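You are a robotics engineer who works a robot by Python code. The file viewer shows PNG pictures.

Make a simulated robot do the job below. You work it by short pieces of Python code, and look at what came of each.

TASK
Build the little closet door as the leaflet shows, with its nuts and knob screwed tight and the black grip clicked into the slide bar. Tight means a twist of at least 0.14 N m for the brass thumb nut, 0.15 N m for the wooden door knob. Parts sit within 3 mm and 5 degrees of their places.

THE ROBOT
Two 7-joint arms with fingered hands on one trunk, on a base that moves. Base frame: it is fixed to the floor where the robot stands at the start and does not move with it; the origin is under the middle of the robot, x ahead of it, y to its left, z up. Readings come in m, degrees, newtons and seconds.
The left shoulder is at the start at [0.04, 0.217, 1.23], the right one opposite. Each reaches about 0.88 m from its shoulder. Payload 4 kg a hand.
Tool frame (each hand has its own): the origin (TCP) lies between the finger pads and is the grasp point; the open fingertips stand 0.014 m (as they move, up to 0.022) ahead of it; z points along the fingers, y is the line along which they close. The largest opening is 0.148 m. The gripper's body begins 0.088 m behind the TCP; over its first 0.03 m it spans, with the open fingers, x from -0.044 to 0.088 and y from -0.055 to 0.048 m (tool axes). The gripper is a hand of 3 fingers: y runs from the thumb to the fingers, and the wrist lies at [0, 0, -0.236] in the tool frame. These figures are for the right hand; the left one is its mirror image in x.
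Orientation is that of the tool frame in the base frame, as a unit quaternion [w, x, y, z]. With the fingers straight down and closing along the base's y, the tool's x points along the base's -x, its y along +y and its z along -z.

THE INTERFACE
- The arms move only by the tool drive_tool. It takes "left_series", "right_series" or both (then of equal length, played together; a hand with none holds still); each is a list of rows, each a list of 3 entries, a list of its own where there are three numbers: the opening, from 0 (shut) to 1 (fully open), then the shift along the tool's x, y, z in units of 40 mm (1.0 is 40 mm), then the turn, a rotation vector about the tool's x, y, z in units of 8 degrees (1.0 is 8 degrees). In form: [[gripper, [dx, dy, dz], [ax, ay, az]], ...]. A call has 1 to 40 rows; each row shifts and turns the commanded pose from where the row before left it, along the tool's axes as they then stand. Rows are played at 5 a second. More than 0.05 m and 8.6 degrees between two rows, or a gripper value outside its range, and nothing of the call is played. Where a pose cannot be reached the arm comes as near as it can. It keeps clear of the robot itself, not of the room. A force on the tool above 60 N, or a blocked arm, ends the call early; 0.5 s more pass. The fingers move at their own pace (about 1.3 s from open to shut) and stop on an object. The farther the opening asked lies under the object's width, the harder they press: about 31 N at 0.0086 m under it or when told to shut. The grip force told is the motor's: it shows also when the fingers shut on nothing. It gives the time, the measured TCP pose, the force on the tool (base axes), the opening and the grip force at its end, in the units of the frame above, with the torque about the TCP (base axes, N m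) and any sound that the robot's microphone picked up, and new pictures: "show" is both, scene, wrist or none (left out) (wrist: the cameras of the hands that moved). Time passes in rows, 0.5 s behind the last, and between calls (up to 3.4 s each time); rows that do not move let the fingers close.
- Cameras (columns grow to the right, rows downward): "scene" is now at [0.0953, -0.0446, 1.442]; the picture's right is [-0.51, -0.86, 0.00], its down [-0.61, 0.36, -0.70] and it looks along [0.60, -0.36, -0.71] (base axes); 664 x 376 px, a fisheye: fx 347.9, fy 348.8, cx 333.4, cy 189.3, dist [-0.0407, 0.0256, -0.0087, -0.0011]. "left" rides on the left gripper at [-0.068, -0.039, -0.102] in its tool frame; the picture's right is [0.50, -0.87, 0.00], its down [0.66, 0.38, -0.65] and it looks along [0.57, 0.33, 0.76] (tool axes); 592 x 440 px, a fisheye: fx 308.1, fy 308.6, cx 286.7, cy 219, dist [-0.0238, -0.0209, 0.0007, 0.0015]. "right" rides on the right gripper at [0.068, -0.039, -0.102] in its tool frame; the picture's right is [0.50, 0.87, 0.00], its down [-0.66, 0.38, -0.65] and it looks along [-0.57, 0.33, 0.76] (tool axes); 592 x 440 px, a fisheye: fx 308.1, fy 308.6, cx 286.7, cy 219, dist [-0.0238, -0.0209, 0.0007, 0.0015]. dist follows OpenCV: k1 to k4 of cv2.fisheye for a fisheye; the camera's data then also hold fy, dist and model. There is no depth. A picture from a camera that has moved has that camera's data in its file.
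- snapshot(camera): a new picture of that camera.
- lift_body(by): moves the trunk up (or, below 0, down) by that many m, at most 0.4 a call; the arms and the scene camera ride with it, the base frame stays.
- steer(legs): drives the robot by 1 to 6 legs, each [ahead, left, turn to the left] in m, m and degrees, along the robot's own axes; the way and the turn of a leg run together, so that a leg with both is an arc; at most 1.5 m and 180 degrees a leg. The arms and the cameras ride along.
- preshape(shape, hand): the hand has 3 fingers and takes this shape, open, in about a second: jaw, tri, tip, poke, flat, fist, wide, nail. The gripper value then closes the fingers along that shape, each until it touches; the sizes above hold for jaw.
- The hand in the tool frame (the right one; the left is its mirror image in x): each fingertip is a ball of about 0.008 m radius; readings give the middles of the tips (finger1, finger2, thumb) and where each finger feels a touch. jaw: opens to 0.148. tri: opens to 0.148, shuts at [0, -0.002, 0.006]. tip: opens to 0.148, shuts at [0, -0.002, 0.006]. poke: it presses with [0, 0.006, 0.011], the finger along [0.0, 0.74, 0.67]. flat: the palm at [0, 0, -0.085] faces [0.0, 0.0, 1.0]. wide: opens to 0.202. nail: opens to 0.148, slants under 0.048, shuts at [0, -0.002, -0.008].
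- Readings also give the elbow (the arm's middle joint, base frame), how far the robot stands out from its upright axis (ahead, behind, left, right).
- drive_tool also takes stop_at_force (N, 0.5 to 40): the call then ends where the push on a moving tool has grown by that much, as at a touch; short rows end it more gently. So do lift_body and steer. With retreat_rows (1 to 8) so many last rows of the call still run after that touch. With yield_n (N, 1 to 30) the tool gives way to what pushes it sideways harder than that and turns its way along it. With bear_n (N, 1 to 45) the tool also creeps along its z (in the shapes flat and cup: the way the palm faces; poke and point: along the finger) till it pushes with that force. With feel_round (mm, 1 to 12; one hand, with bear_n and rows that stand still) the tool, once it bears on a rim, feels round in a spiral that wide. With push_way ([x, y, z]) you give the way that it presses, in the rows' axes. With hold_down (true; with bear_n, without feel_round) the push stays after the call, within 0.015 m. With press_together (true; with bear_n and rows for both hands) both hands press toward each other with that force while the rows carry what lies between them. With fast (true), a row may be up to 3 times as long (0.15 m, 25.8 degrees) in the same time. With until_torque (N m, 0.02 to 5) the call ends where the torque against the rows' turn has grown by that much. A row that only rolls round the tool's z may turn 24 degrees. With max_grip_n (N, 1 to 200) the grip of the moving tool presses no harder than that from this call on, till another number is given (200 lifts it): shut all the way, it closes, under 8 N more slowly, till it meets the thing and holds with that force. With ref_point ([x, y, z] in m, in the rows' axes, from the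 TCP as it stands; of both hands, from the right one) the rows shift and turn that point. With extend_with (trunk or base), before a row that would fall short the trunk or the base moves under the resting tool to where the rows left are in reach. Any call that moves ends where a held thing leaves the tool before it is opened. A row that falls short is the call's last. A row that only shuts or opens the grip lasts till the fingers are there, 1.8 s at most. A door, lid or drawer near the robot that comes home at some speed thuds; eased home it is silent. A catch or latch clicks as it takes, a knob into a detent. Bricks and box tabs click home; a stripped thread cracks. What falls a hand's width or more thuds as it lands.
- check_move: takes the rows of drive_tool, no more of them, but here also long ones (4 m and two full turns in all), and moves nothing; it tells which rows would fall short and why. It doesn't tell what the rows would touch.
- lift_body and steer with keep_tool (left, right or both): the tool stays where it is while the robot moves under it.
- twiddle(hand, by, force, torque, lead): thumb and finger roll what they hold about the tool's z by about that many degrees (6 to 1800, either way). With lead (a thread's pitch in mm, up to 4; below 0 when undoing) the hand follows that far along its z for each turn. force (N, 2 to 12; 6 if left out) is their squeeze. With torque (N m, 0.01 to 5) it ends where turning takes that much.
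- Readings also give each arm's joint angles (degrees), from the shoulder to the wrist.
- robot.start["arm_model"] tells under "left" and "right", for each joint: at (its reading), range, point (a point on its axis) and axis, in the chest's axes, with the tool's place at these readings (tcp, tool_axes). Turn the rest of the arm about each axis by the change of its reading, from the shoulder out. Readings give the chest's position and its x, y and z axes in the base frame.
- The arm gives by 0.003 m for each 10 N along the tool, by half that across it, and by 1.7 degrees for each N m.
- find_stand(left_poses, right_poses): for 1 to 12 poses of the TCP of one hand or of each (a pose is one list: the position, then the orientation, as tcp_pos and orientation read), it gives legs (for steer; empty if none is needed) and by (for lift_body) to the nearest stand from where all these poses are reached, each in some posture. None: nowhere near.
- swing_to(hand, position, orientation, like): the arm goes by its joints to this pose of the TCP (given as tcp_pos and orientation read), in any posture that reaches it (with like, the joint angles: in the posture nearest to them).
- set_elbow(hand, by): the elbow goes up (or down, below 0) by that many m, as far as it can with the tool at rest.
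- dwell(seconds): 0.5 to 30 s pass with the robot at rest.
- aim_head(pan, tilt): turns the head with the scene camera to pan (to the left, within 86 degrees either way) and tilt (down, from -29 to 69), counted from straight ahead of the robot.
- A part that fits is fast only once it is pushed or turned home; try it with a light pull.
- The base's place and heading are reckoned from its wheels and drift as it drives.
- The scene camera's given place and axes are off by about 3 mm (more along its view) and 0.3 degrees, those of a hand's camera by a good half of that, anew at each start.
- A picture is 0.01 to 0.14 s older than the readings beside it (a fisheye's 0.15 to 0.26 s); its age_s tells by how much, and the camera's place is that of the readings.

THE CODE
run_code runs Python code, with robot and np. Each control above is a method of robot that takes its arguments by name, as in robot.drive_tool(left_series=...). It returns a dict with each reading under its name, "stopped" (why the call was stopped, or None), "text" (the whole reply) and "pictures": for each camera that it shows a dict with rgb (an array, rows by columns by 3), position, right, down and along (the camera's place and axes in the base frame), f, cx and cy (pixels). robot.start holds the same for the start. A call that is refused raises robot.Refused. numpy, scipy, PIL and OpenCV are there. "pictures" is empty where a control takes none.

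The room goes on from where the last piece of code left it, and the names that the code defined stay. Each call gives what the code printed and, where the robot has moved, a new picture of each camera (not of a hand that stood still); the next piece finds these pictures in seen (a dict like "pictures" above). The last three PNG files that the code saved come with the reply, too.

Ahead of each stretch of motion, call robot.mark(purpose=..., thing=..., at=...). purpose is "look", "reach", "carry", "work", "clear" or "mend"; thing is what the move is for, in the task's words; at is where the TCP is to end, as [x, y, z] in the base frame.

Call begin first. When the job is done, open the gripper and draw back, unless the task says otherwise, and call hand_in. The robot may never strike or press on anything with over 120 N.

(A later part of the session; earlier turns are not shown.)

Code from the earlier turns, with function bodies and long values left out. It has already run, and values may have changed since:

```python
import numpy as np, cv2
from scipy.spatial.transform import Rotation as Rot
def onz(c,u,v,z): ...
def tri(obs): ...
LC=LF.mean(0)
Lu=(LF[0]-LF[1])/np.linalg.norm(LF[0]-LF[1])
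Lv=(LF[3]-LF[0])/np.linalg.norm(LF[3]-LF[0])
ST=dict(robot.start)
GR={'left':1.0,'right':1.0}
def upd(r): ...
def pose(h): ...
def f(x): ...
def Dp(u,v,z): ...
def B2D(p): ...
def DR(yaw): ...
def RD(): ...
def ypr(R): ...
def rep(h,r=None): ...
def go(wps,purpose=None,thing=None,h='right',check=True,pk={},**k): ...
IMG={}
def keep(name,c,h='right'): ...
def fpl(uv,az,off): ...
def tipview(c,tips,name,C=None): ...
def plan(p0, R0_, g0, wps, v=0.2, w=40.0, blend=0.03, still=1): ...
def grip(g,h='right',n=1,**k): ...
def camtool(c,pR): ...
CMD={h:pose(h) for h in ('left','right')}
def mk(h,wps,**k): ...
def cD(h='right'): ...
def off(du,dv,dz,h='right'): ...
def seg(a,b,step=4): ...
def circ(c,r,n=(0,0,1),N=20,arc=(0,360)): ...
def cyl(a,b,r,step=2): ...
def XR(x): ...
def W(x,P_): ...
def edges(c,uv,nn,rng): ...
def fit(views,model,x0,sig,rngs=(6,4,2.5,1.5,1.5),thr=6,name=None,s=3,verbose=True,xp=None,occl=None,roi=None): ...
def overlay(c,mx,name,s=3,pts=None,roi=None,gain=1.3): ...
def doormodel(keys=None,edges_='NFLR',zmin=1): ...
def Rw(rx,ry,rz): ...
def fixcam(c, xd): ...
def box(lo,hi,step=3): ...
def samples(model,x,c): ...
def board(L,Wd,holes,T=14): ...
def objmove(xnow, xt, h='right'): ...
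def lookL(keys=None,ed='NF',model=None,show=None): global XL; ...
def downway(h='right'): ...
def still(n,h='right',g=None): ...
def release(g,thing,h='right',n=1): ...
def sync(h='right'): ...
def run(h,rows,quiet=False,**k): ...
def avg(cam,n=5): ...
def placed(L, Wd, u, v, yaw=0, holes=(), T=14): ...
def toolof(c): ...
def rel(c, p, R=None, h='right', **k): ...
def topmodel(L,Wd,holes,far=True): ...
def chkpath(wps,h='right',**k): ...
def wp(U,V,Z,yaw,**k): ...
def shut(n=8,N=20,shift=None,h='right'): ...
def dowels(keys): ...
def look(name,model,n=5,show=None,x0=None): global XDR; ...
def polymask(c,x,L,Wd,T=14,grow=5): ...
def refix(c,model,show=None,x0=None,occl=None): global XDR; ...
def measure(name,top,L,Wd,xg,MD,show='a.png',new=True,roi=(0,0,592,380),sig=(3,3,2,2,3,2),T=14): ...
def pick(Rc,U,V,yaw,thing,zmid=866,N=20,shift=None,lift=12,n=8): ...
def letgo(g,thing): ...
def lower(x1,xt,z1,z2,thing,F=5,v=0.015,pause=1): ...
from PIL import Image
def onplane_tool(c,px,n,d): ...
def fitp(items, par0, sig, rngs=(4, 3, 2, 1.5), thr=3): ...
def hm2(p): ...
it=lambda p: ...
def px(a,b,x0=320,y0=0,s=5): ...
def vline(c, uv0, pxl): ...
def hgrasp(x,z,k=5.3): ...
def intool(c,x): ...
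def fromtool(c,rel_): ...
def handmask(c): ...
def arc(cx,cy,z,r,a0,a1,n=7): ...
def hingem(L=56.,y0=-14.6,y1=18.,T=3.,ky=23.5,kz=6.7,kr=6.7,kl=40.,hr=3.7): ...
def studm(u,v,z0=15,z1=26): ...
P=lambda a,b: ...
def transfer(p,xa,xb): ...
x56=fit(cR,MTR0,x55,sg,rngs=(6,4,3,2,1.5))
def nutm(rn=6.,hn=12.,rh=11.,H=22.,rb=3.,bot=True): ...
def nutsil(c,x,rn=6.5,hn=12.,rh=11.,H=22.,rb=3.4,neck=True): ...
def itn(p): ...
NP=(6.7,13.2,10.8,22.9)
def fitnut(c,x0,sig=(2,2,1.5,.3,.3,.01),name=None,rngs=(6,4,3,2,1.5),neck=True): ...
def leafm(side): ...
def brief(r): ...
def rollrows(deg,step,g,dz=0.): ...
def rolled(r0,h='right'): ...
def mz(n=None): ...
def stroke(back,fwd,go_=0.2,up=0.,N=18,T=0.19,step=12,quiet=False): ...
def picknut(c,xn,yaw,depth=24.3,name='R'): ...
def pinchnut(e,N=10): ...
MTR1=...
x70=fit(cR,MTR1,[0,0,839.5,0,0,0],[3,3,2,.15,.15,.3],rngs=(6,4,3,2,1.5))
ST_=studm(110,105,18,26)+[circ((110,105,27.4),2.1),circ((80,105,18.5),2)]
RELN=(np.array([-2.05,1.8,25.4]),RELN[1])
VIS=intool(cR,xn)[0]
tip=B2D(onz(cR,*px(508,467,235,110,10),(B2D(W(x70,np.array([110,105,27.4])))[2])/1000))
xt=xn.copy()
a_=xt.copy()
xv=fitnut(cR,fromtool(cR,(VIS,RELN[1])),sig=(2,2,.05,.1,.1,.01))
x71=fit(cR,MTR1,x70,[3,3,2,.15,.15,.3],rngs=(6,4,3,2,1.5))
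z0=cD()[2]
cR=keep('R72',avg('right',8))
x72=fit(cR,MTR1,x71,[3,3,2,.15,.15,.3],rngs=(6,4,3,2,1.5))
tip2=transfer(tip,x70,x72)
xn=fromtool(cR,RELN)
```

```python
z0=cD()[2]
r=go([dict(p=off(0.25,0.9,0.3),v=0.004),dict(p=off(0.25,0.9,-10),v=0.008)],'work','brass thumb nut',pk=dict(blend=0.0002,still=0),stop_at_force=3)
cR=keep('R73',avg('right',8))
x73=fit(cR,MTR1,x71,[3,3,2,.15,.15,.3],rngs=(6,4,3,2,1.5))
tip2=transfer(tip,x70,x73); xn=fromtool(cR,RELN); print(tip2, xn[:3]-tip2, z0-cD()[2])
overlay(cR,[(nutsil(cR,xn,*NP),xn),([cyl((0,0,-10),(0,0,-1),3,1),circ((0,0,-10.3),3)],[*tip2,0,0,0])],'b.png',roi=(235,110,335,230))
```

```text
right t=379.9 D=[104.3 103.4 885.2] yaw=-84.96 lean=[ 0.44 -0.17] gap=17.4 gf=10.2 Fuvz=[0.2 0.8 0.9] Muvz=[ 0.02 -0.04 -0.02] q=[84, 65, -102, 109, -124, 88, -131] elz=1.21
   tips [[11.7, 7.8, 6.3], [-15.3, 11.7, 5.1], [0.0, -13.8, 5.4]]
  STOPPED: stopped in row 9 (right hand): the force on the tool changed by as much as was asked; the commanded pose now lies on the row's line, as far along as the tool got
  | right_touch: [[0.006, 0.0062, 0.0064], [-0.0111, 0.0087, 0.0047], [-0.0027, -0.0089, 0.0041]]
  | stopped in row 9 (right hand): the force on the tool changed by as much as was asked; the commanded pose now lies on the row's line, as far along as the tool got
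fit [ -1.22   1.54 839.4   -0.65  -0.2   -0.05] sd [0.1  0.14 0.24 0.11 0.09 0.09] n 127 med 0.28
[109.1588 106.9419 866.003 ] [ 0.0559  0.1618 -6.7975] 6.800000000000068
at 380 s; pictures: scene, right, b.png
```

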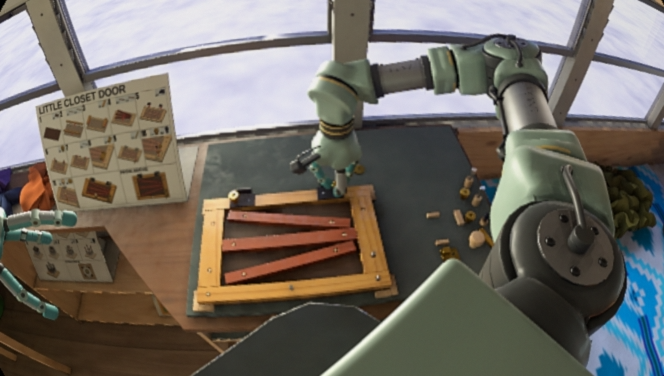

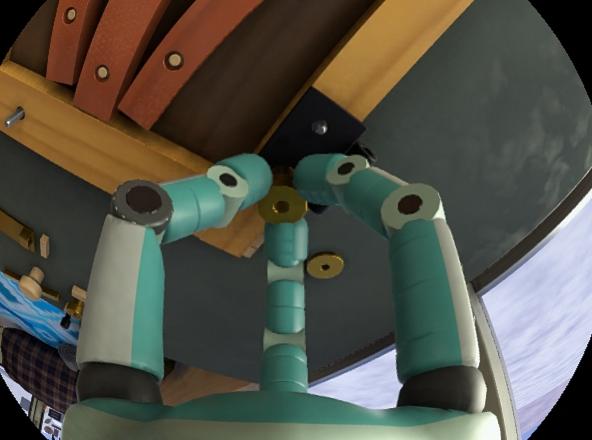

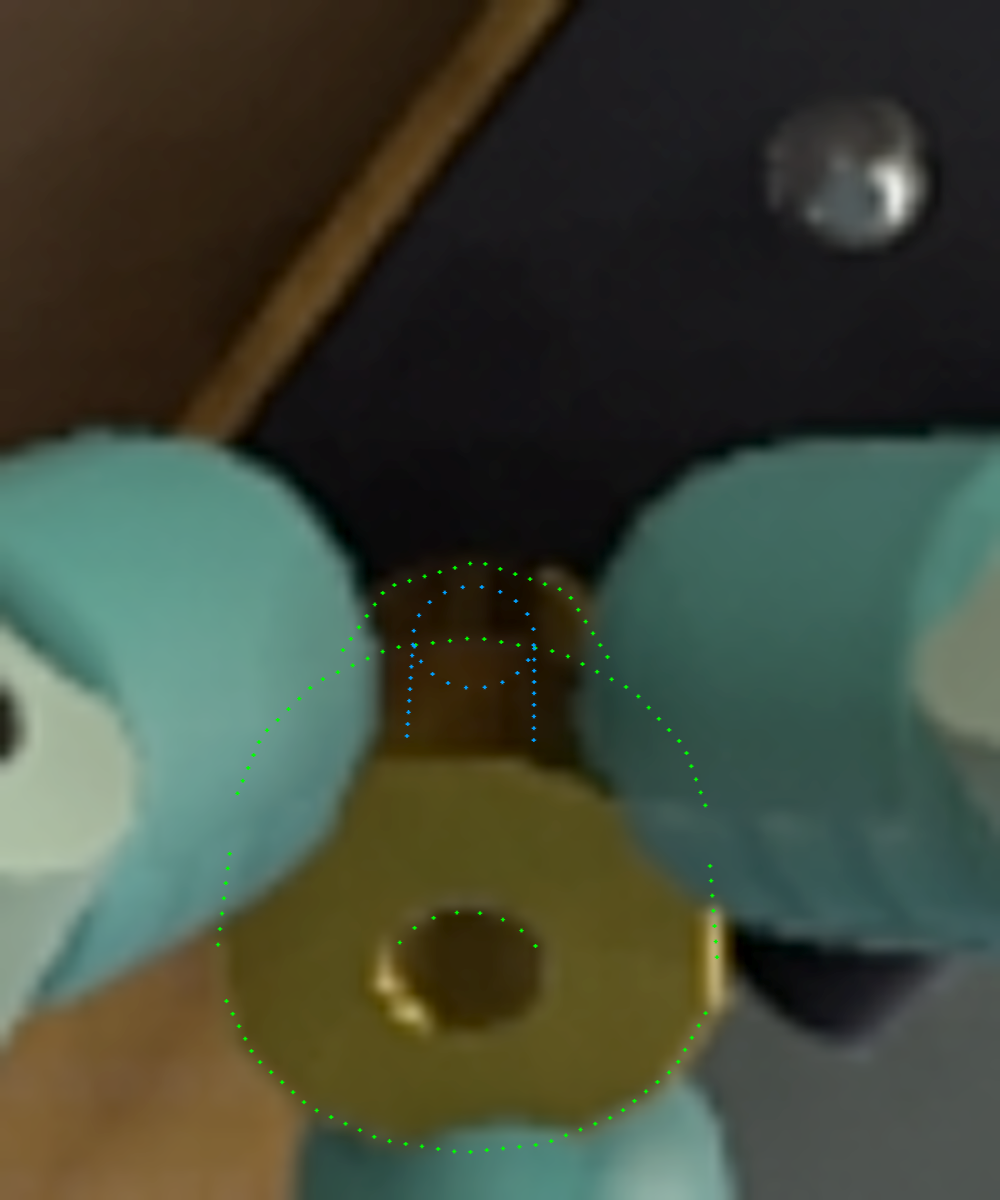

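```python
robot.mark(purpose='work',thing='brass thumb nut',at=[float(x) for x in Dp(110,105,883)])
def turn_about(deg,ref,step=18,T=0.09,dz=0.0):
    rows=([[0.0,[0,0,dz/40],[0,0,0]]] if dz else [])+rollrows(deg,step,0.0)
    r=upd(robot.drive_tool(right_series=rows,until_torque=T,ref_point=[ref[0]/1000,ref[1]/1000,0.0])); GR['right']=0.0
    p,R=CMD['right']; c_=p+R@np.array([ref[0],ref[1],dz])/1000; R2=R@Rot.from_euler('z',deg,degrees=True).as_matrix()
    if r['stopped']: CMD['right']=pose('right')
    else: CMD['right']=(c_-R2@np.array([ref[0],ref[1],0])/1000,R2)
    rep('right',r); return r
r=turn_about(290,RELN[0],dz=0.6)
cR=keep('R74',avg('right',5))
```

```text
right t=384.2 D=[108.6 102.6 884.4] yaw=-14.91 lean=[ 0.69 -0.23] gap=17.5 gf=10.3 Fuvz=[ 1.  -1.2  1.3] Muvz=[-0.01 -0.04 -0.01] q=[50, 62, -57, 109, -145, 114, 143] elz=1.12
   tips [[10.6, 7.4, 5.8], [-16.1, 10.2, 4.1], [0.2, -14.9, 5.3]]
  | right_touch: [[0.0057, 0.0061, 0.0057], [-0.0108, 0.0076, 0.005], [-0.0018, -0.0088, 0.0053]]
at 384 s; pictures: scene, right
```

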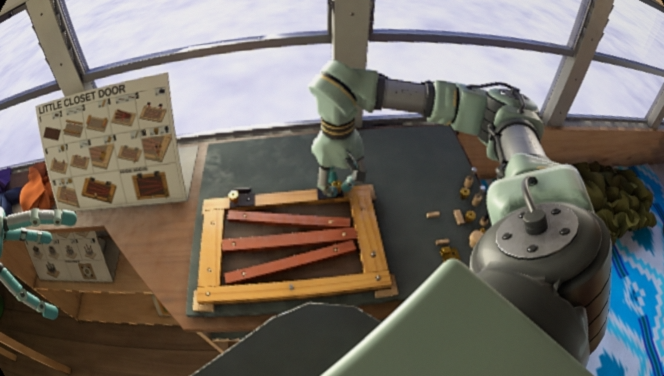

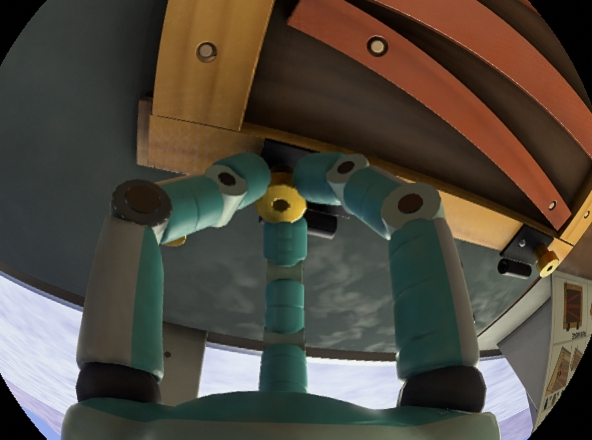

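```python
def tcen():
    T_=[np.array(t)[:2]*1000 for t in ST.get('right_touch',[]) if not isinstance(t,str) and t is not None]
    if len(T_)<3: return None
    T_=np.array(T_); A=2*(T_[1:]-T_[0]); b_=(T_[1:]**2).sum(1)-(T_[0]**2).sum(); return np.linalg.solve(A,b_)
def restroke(deg,shift=(0,0,0),N=8,T=0.09,step=18,go_=0.2):
    rows=[[go_,[0,0,0],[0,0,0]]]
    if any(shift): rows+=[[go_,[float(x)/40 for x in shift],[0,0,0]]]
    rows+=rollrows(-deg,24,go_)+still(2,g=0.0)
    r=run('right',rows,quiet=True,max_grip_n=N)
    if r['stopped']: rep('right',r); return r
    c0=tcen(); y0=ypr(pose('right')[1])[0]; g0=ST['right_grasp_force']
    r=run('right',rollrows(deg,step,0.0),quiet=True,until_torque=T)
    print('t=%.1f'%ST['time'],'turned %.0f'%((y0-ypr(pose('right')[1])[0])%360),'Mz %.2f'%mz(),'z %.1f'%B2D(pose('right')[0])[2],'centre',None if c0 is None else c0.round(1),None if tcen() is None else tcen().round(1),'gf',g0,ST['right_grasp_force'],'F',(RD().T@np.array(ST['right_ft_force'])).round(1),r['stopped'])
    return r
r=restroke(295,(-1.9,1.5,0.7))
if not r['stopped']: r=restroke(295,(0,0,0.4))
```

```text
t=394.7 turned 295 Mz 0.00 z 883.0 centre [-1.  -1.2] [-0.5 -0.8] gf 8.0 7.2 F [ 0.3 -1.7  0.2] None
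t=404.0 turned 295 Mz 0.03 z 881.9 centre [ 1.  -1.6] [ 0.3 -0.9] gf 5.8 8.4 F [-2.  -1.5 -0.1] None
at 404 s; pictures: scene
```

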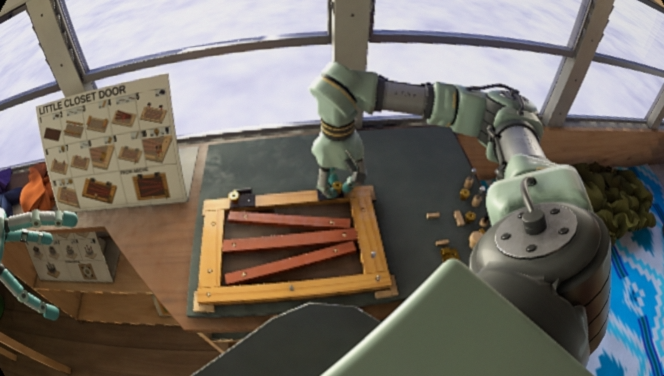

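```python
r=restroke(295,(0,0,-0.3))
for i in range(2):
    if not r['stopped']: r=restroke(295)
rep('right',r)
if r['stopped']:
    r=run('right',still(1,g=0.22),quiet=True)
    cR=keep('R75',avg('right',8))
    xn=fitnut(cR,fromtool(cR,(np.array([0,0,26.]),toolof(cR)[1].T@RD())),sig=(3,3,.05,.1,.1,.01),name='b.png'); print(intool(cR,xn)[0],xn)
```

```text
t=413.7 turned 295 Mz -0.02 z 882.9 centre [0.5 0.4] [1.2 0.3] gf 7.7 5.7 F [-1.4  0.4  0. ] None
t=422.7 turned 295 Mz 0.00 z 881.4 centre [0.5 0.1] [0.2 0.3] gf 5.4 8.0 F [-0.4 -3.3 -0.3] None
t=430.3 turned 125 Mz 0.09 z 882.7 centre [-0.   0.4] [-0.9 -0.3] gf 5.3 7.9 F [ 1.8 -0.9  0. ] stopped in row 9 (right hand): the torque grew by the amount asked; the commanded pose is now the measured one
right t=430.3 D=[107.9 105.5 882.7] yaw=155.24 lean=[ 0.55 -0.27] gap=16.5 gf=7.9 Fuvz=[ 1.8 -0.9  0. ] Muvz=[-0.02  0.    0.09] q=[72, 66, -87, 108, -130, 96, -16] elz=1.17
   tips [[11.2, 9.8, 4.5], [-12.8, 9.4, 5.3], [-0.7, -15.7, 6.4]]
  STOPPED: stopped in row 9 (right hand): the torque grew by the amount asked; the commanded pose is now the measured one
  | right_touch: [[0.007, 0.0066, 0.0046], [-0.0099, 0.0052, 0.0055], [0.0004, -0.0107, 0.0057]]
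  | stopped in row 9 (right hand): the torque grew by the amount asked; the commanded pose is now the measured one
fit [108.91 107.66 856.34   0.04   0.01  -0.  ] sd [0.06 0.08 0.05 0.1  0.1  0.01] n 117 med 0.58
[ 1.856   0.1201 25.9825] [108.9085 107.6622 856.3365   0.0363   0.0068  -0.    ]
at 431 s; pictures: scene, right, b.png
```

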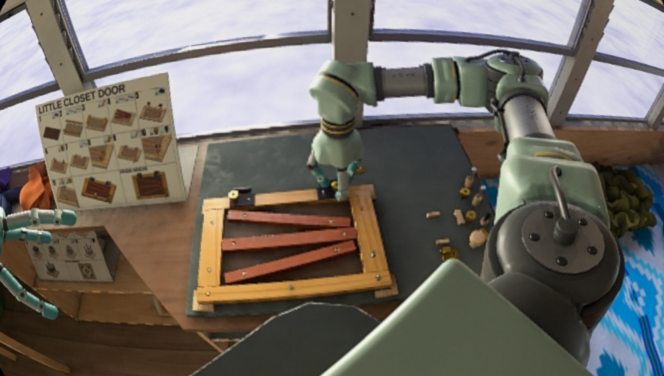

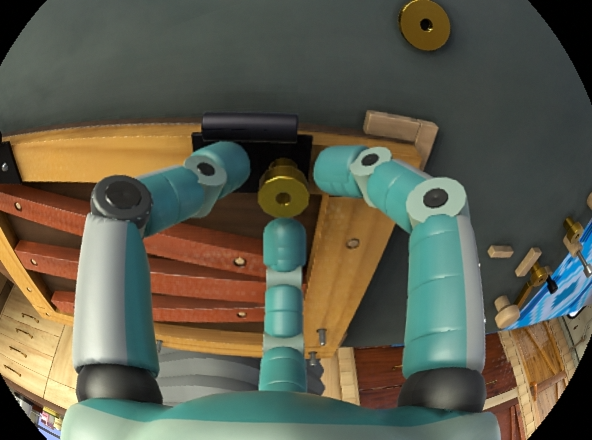

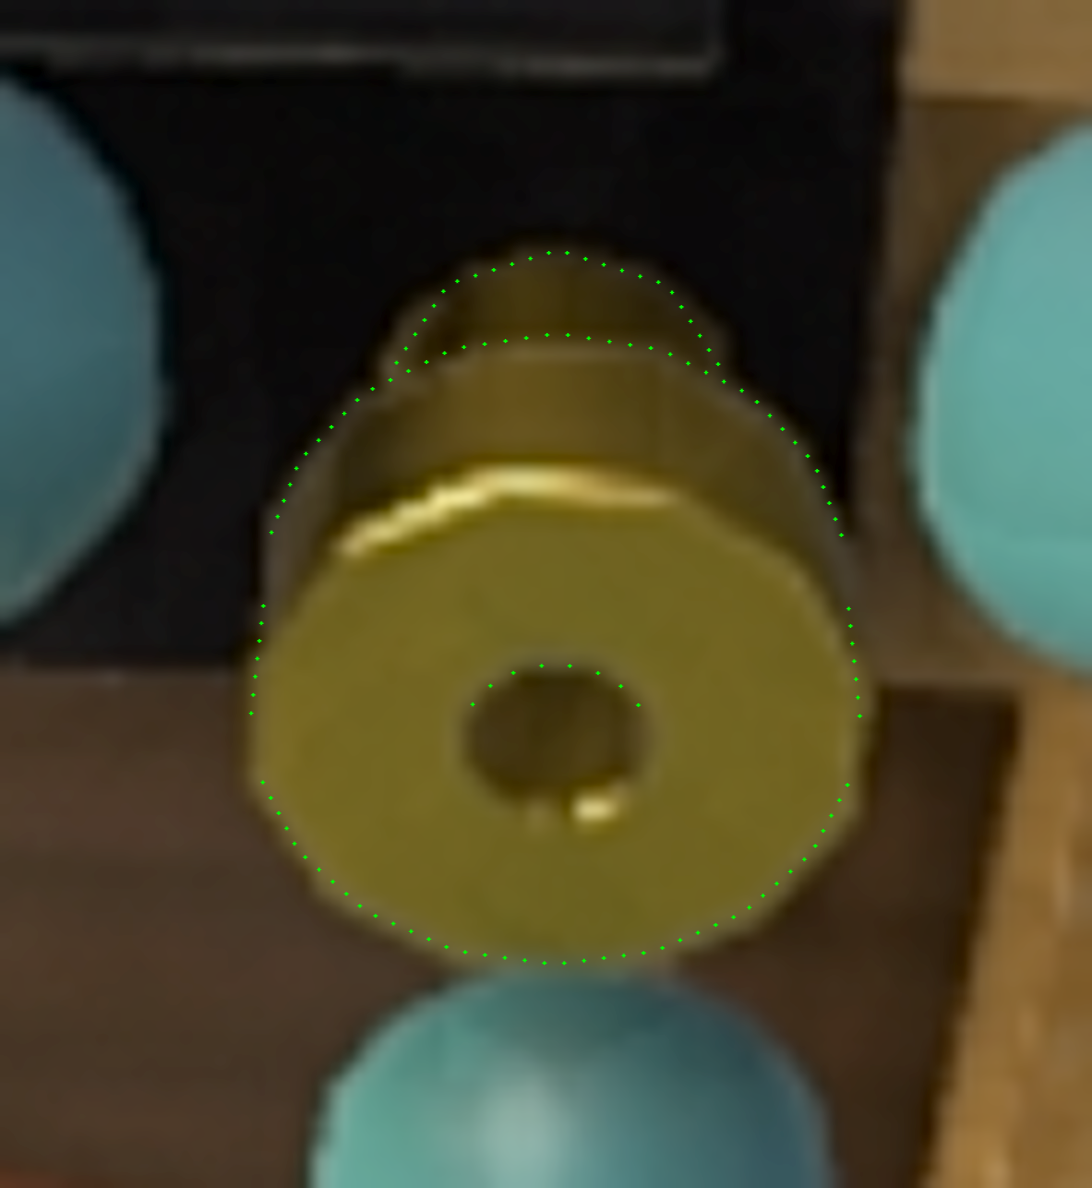

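```python
def tighten(shift,back=10,T=0.19,N=16,maxdeg=60,thing='brass thumb nut',go_=0.26):
    g=GR['right']
    robot.mark(purpose='work',thing=thing,at=[float(x) for x in CMD['right'][0]])
    rows=[[g,[float(x)/40 for x in shift],[0,0,0]]]+(rollrows(-back,12,g) if back else [])+still(2,g=0.0)
    r=run('right',rows,max_grip_n=N)
    y0=ypr(pose('right')[1])[0]
    r=run('right',rollrows(maxdeg,4,0.0),until_torque=T); print('turned',(y0-ypr(pose('right')[1])[0])%360)
    robot.mark(purpose='clear',thing=thing,at=[float(x) for x in CMD['right'][0]])
    run('right',still(1,g=go_),quiet=True); return r
r=tighten((0.8,0.5,2.0),back=12)
```

```text
right t=433.6 D=[108.8 107.  880.8] yaw=167.21 lean=[ 0.58 -0.22] gap=16.7 gf=11.4 Fuvz=[-0.4  0.4 -0.4] Muvz=[-0.01  0.01 -0.02] q=[73, 66, -89, 108, -130, 95, -28] elz=1.18
   tips [[12.2, 8.2, 4.6], [-14.2, 8.7, 6.3], [0.2, -15.7, 6.1]]
  | right_mean force: [-0.29, 0.03, 0.29]
  | right_touch: [[0.0087, 0.0049, 0.0046], [-0.0087, 0.0053, 0.0058], [-0.0011, -0.0112, 0.006]]
right t=435.7 D=[107.6 104.5 880.4] yaw=143.38 lean=[ 0.59 -0.58] gap=15.8 gf=16.1 Fuvz=[ 1.1 -1.8 -0.3] Muvz=[0.04 0.03 0.17] q=[70, 66, -85, 108, -131, 97, -5] elz=1.18
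   tips [[14.1, 6.2, 5.0], [-10.5, 9.3, 5.4], [0.2, -15.7, 6.1]]
  STOPPED: stopped in row 7 (right hand): the torque grew by the amount asked; the commanded pose is now the measured one
  | right_touch: [[0.0084, 0.003, 0.0051], [-0.008, 0.0052, 0.0054], [0.0018, -0.0115, 0.0057]]
  | stopped in row 7 (right hand): the torque grew by the amount asked; the commanded pose is now the measured one
turned 23.830000000000013
at 437 s; pictures: scene, right
```

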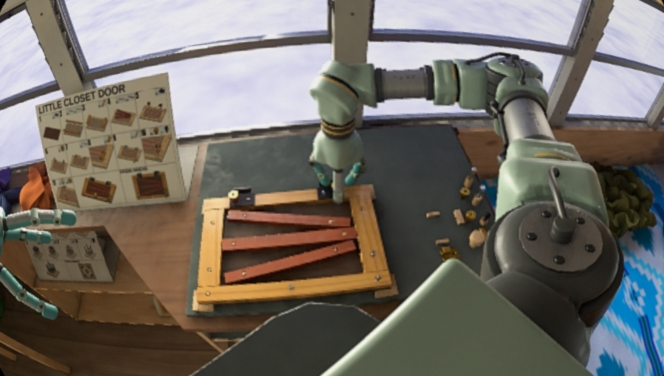

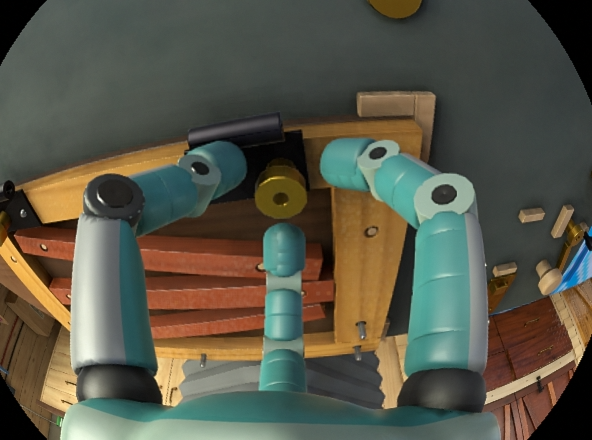

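```python
CMD['right']=(Dp(108.4,106,880.7),DR(143.4)) if False else CMD['right']
cR=keep('R76',avg('right',5))
xn=fitnut(cR,fromtool(cR,(np.array([0,0,24.]),toolof(cR)[1].T@RD())),sig=(3,3,.05,.1,.1,.01)); e=intool(cR,xn)[0]; print(e)
r=tighten((e[0]-1.0,e[1]+0.5,0),back=24,T=0.225,N=17)
```

```text
fit [108.92 108.3  857.13   0.03   0.     0.  ] sd [0.06 0.07 0.05 0.1  0.1  0.01] n 126 med 0.56
[ 2.462  -1.4056 23.9554]
right t=439.7 D=[107.9 107.5 878.8] yaw=167.35 lean=[ 0.47 -0.33] gap=14.9 gf=12.2 Fuvz=[-0.5  1.1 -0.7] Muvz=[-0.03  0.01  0.  ] q=[73, 66, -88, 108, -130, 95, -28] elz=1.18
   tips [[12.3, 6.5, 6.3], [-15.1, 9.4, 6.2], [-0.5, -14.5, 5.7]]
  | right_mean force: [0.14, 0.26, 0.04]
  | right_touch: [[0.0071, 0.0048, 0.0064], [-0.01, 0.0061, 0.0057], [-0.0013, -0.0096, 0.0061]]
right t=442.2 D=[109.3 107.4 879.2] yaw=143.89 lean=[ 0.57 -0.69] gap=14.0 gf=17.3 Fuvz=[ 1.4 -0.4  1.5] Muvz=[0.02 0.04 0.28] q=[70, 65, -85, 107, -131, 97, -6] elz=1.17
   tips [[12.3, 6.5, 6.3], [-13.0, 11.1, 6.4], [-0.5, -14.5, 5.7]]
  STOPPED: stopped in row 7 (right hand): the torque grew by the amount asked; the commanded pose is now the measured one
  | right_touch: [[0.0088, 0.0037, 0.0062], [-0.0099, 0.007, 0.0061], [0.001, -0.0104, 0.0062]]
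  | stopped in row 7 (right hand): the torque grew by the amount asked; the commanded pose is now the measured one
turned 23.460000000000008
at 444 s; pictures: scene
```

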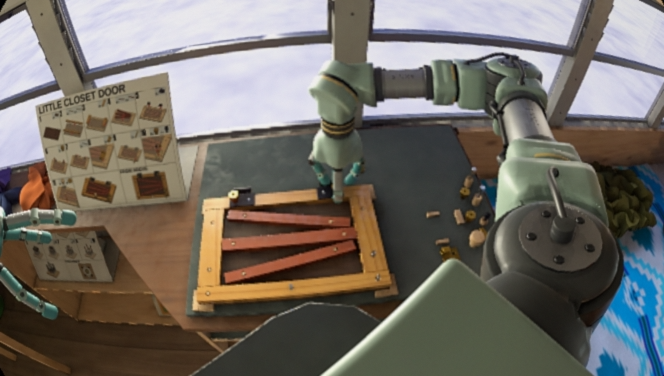

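```python
def show(c,roi,name,s=None,gam=0.7,models=None):
    x0,y0,x1,y1=roi; s=s or 1200/max(x1-x0,y1-y0)
    im=cv2.resize(c['rgb'][y0:y1,x0:x1],None,fx=s,fy=s,interpolation=cv2.INTER_CUBIC)
    Image.fromarray(np.clip(255*(np.clip(im,0,255)/255.)**gam,0,255).astype(np.uint8)).save(name); print(name,'origin',x0,y0,'scale',s)
show(IMG['R76'][0],(180,70,460,220),'a.png',s=5)
show(IMG['R56'][0],(150,120,290,240),'b.png',s=9)
cR=avg('right',6)
try: print(LC,Lu,Lv)
except Exception as e: print(e)
cL=avg('left',10); show(cL,(400,0,592,240),'c.png',gam=0.8)
```

```text
a.png origin 180 70 scale 5
b.png origin 150 120 scale 9
[0.9287 0.2668 0.9534] [-0.2558 -0.9667  0.    ] [ 0.4833 -0.1279  0.8661]
c.png origin 400 0 scale 5.0
at 444 s; pictures: a.png, b.png, c.png
```

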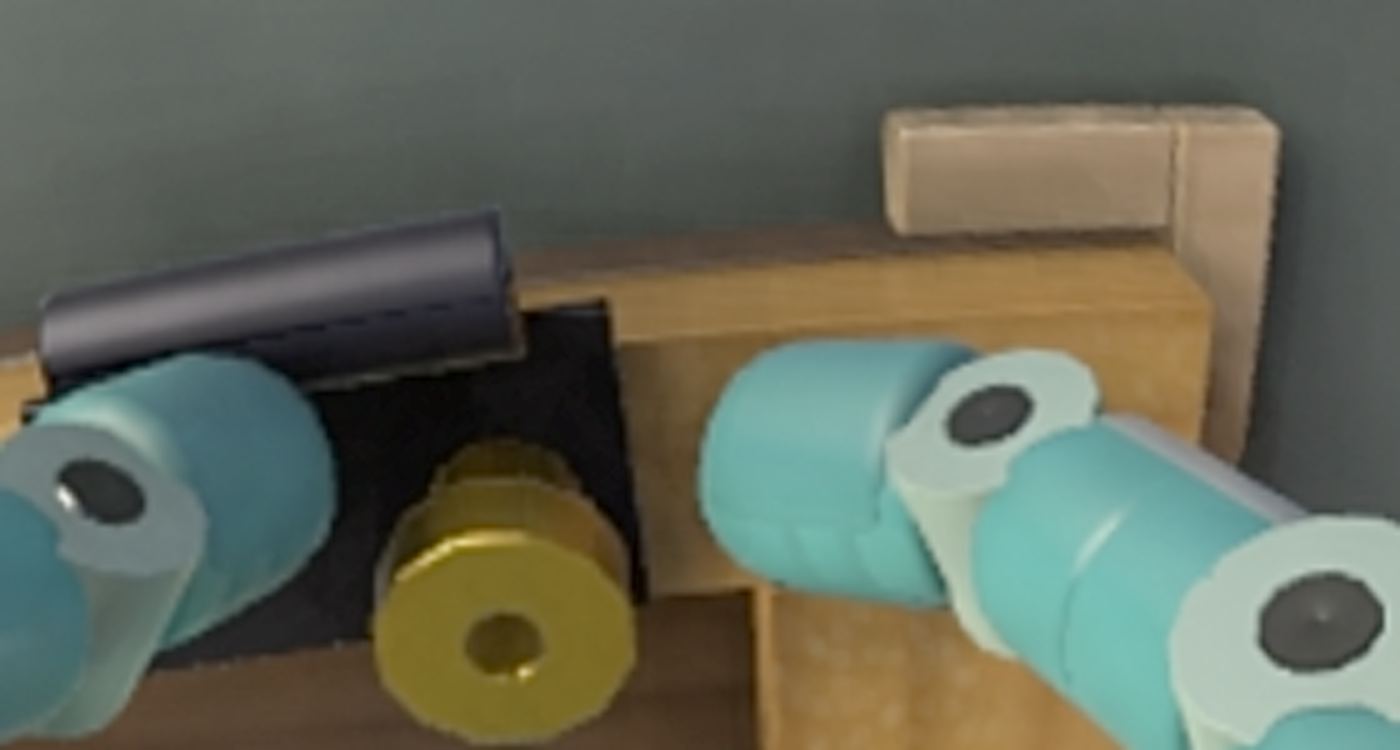

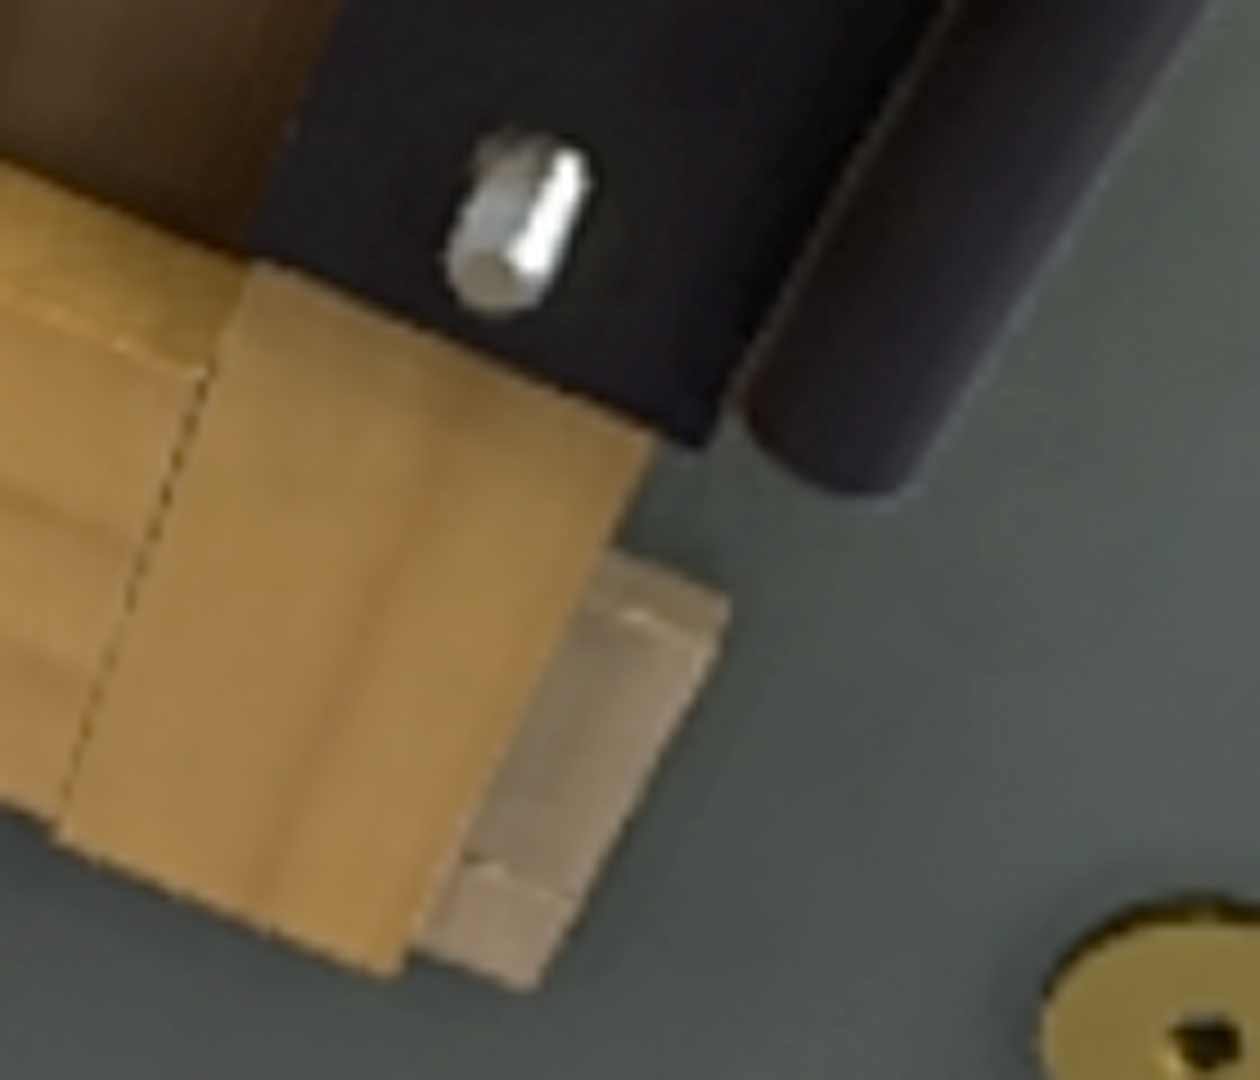

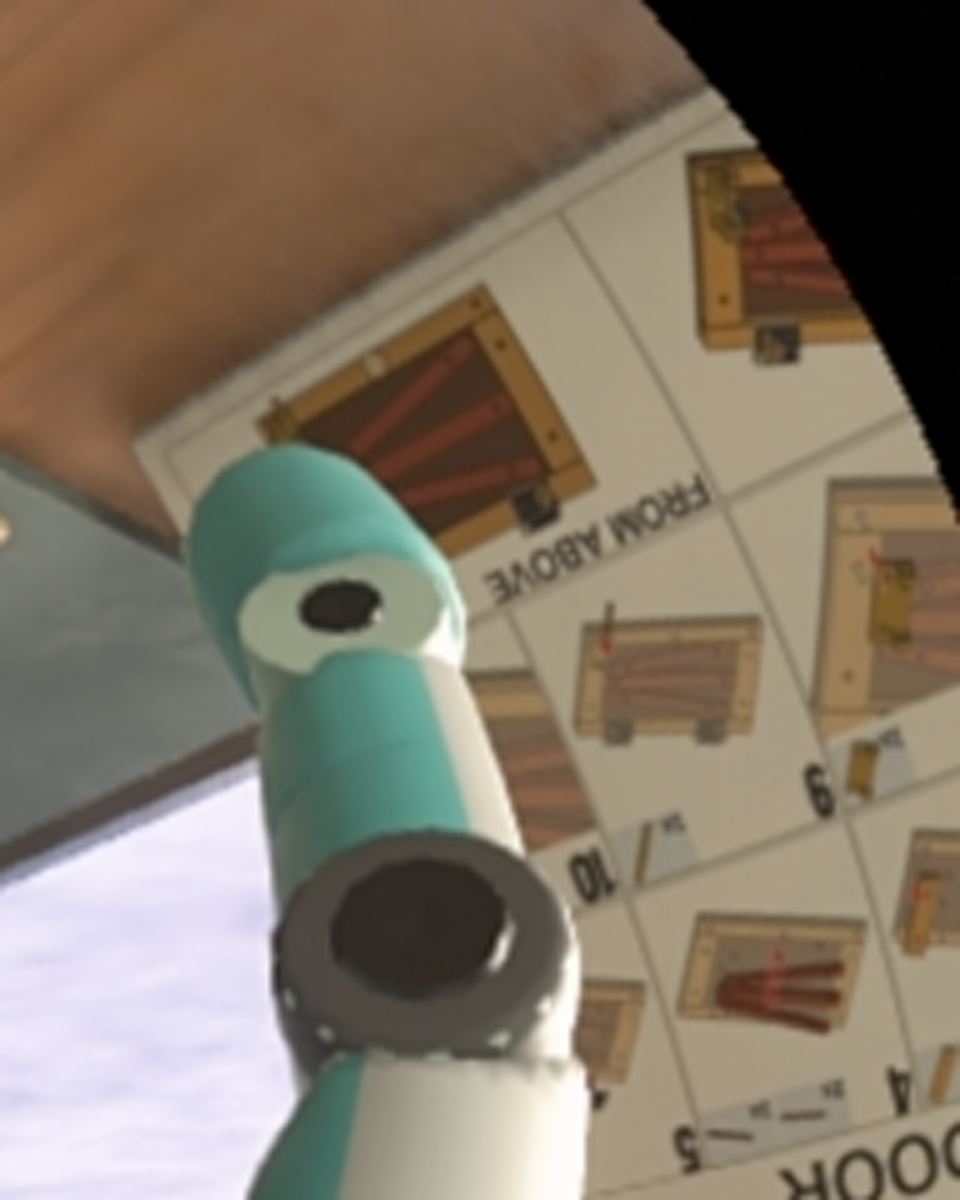

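```python
c56=fixcam(IMG['R56'][0],x56)
MTR2=[seg((130,120,14),(178,120,14),2),seg((180,105,14),(180,119,14),2),seg((180,20,14),(180,70,14),3),seg((135,20,14),(135,85,14),3),circ((157.5,55,14),2.6),circ((88.3,32.8,14),2.6),seg((-40,120,14),(50,120,14),4)]
x76=fit(IMG['R76'][0],MTR2,[0,1,839,0,0,0],[3,3,2,.2,.2,.3],rngs=(6,4,3,2,1.5),name='a.png',roi=(0,60,500,330)); c76=fixcam(IMG['R76'][0],x76)
for a,b_ in (((718,645),(900,125)),((535,990),(1277,130))):
    p,e=tri([(c56,*px(*a,150,120,9)),(c76,*px(*b_,180,70,5))]); print(B2D(p).round(1),e)
print('bottom corner',B2D(onz(c56,*px(732,597,150,120,9),.832)))
# knuckle axis of the right hinge from two sides
def kn(p): return [cyl((-19.9,0,0),(19.9,0,0),p)]
c70=fixcam(IMG['R70'][0],x70); c75=IMG['R75'][0]
x75=fit(c75,MTR2,[0,1,839,0,0,0],[3,3,2,.2,.2,.3],rngs=(6,4,3,2,1.5)); c75=fixcam(c75,x75)
KM=[cyl((-19.9,0,0),(19.9,0,0),6.7),circ((20,0,0),6.7,(1,0,0),arc=(0,360)),circ((-20,0,0),6.7,(1,0,0))]
xkR=fit([c56,c75,c76],KM,[95,128.5,860.9,0,0,0],[1,2,2,.01,1,1],rngs=(4,3,2,1.5),thr=4)
overlay(c56,[(KM,xkR)],'b.png',s=8); overlay(c75,[(KM,xkR)],'c.png',s=8)
```

```text
fit [ -1.31   2.   839.14   0.22  -0.02  -0.09] sd [0.13 0.29 0.46 0.17 0.16 0.09] n 108 med 0.26
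[152.4 133.2 836. ] [np.float64(0.16), np.float64(0.22)]
[193.5 133.1 837.3] [np.float64(0.5), np.float64(0.75)]
bottom corner [150.4867 133.0263 832.    ]
fit [ -0.75   0.45 837.39   0.    -0.14  -0.41] sd [0.16 0.33 0.49 0.17 0.16 0.11] n 98 med 0.42
fit [ 93.88 127.95 862.63   0.     1.54   0.66] sd [0.07 0.06 0.15 0.01 0.39 0.22] n 147 med 0.56
at 444 s; pictures: a.png, b.png, c.png
```

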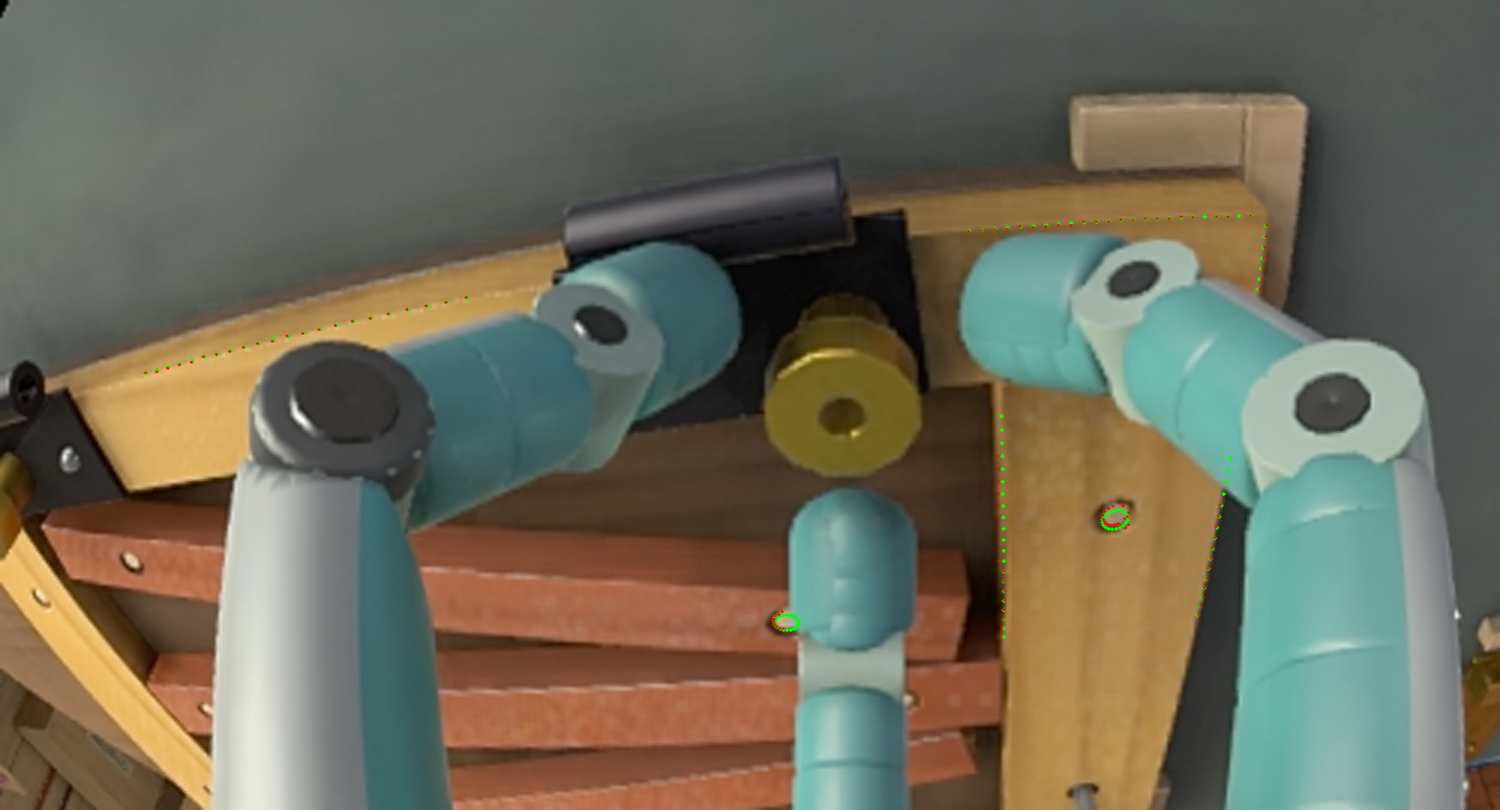

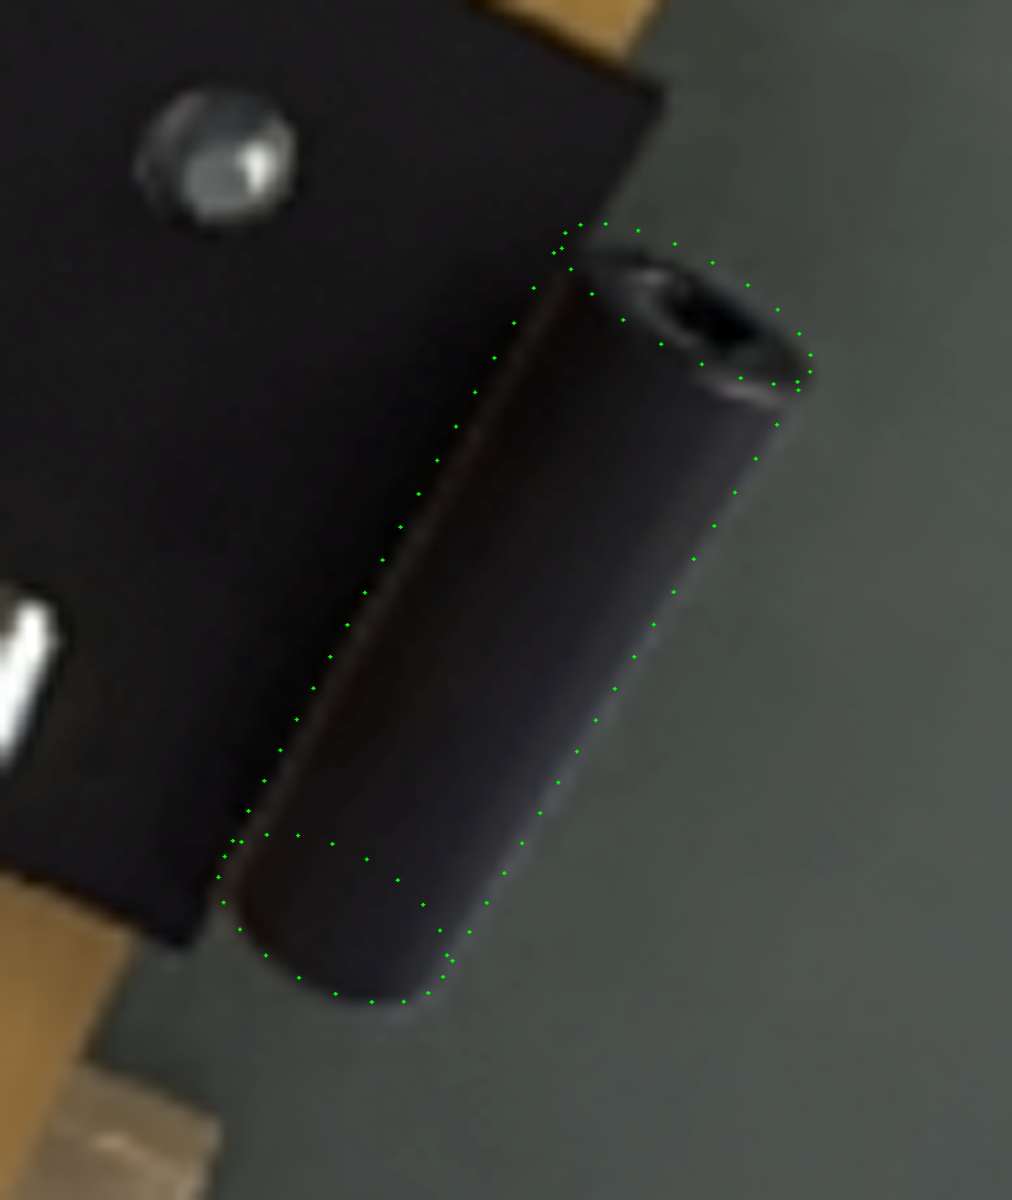

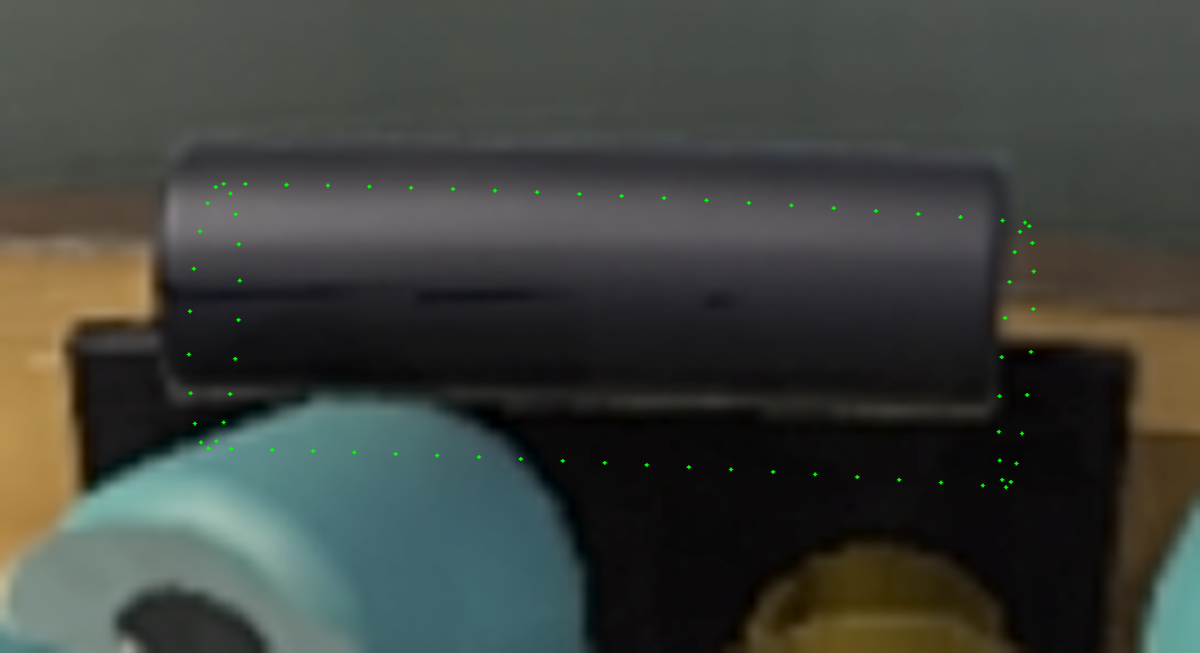

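```python
def sil(c,x,secs):
    # stack of upright cylinders (r,z0,z1), seen from above: near arc at the foot, far arc at the top, side lines
    e=XR(x).T@(B2D(c['position'])-np.array(x[:3],float)); az=np.degrees(np.arctan2(e[1],e[0])); m=[]
    for r_,z0,z1,foot,top in secs:
        m+=[cyl((0,0,z0+.5),(0,0,z1-.5),r_,max(1,(z1-z0)/8))]
        if foot: m+=arc(0,0,z0,r_,az-75,az+75,5)
        if top: m+=arc(0,0,z1,r_,az+105,az+255,5)
    return m
V=[('R51',[424.5,111,830.5]),('R52',[424,111,831.5]),('R42',[425.3,55.3,832]),('R43',[425,56,831])]
def itp(p):
    rH,hH,rs,rh,z0,z1=p[:6]
    return [(IMG[k][0],sil(IMG[k][0],[*x0_,0,0,0],[(rH,0,hH,1,0),(rs,hH+8,z0-8,0,0),(rh,z0,z1,1,1)])+[circ((0,0,hH),rH,N=20)],[*p[6+3*i:9+3*i],0,0,0]) for i,(k,x0_) in enumerate(V)]
p0_=np.r_[8.8,24,3,6,46.6,56.7,np.concatenate([v_[1] for v_ in V])]
par,sd=fitp(itp,p0_,[.5,1,.5,.5,1,1]+[3,3,0.7]*len(V),rngs=(6,4,3,2,1.5))
print(par[:6].round(2),sd[:6].round(2)); print(par[6:].reshape(-1,3).round(1))
for i,nm in ((0,'a.png'),(2,'b.png'),(3,'c.png')):
    c,m,x=itp(par)[i]; overlay(c,[(m,x)],nm,s=8)
```

```text
[ 9.03 24.43  2.93  6.03 45.99 56.68] [0.05 0.13 0.09 0.05 0.15 0.17]
[[424.5 110.4 830.8]
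 [423.1 110.8 831.7]
 [425.1  55.3 831.5]
 [423.8  56.1 830.9]]
at 444 s; pictures: a.png, b.png, c.png
```

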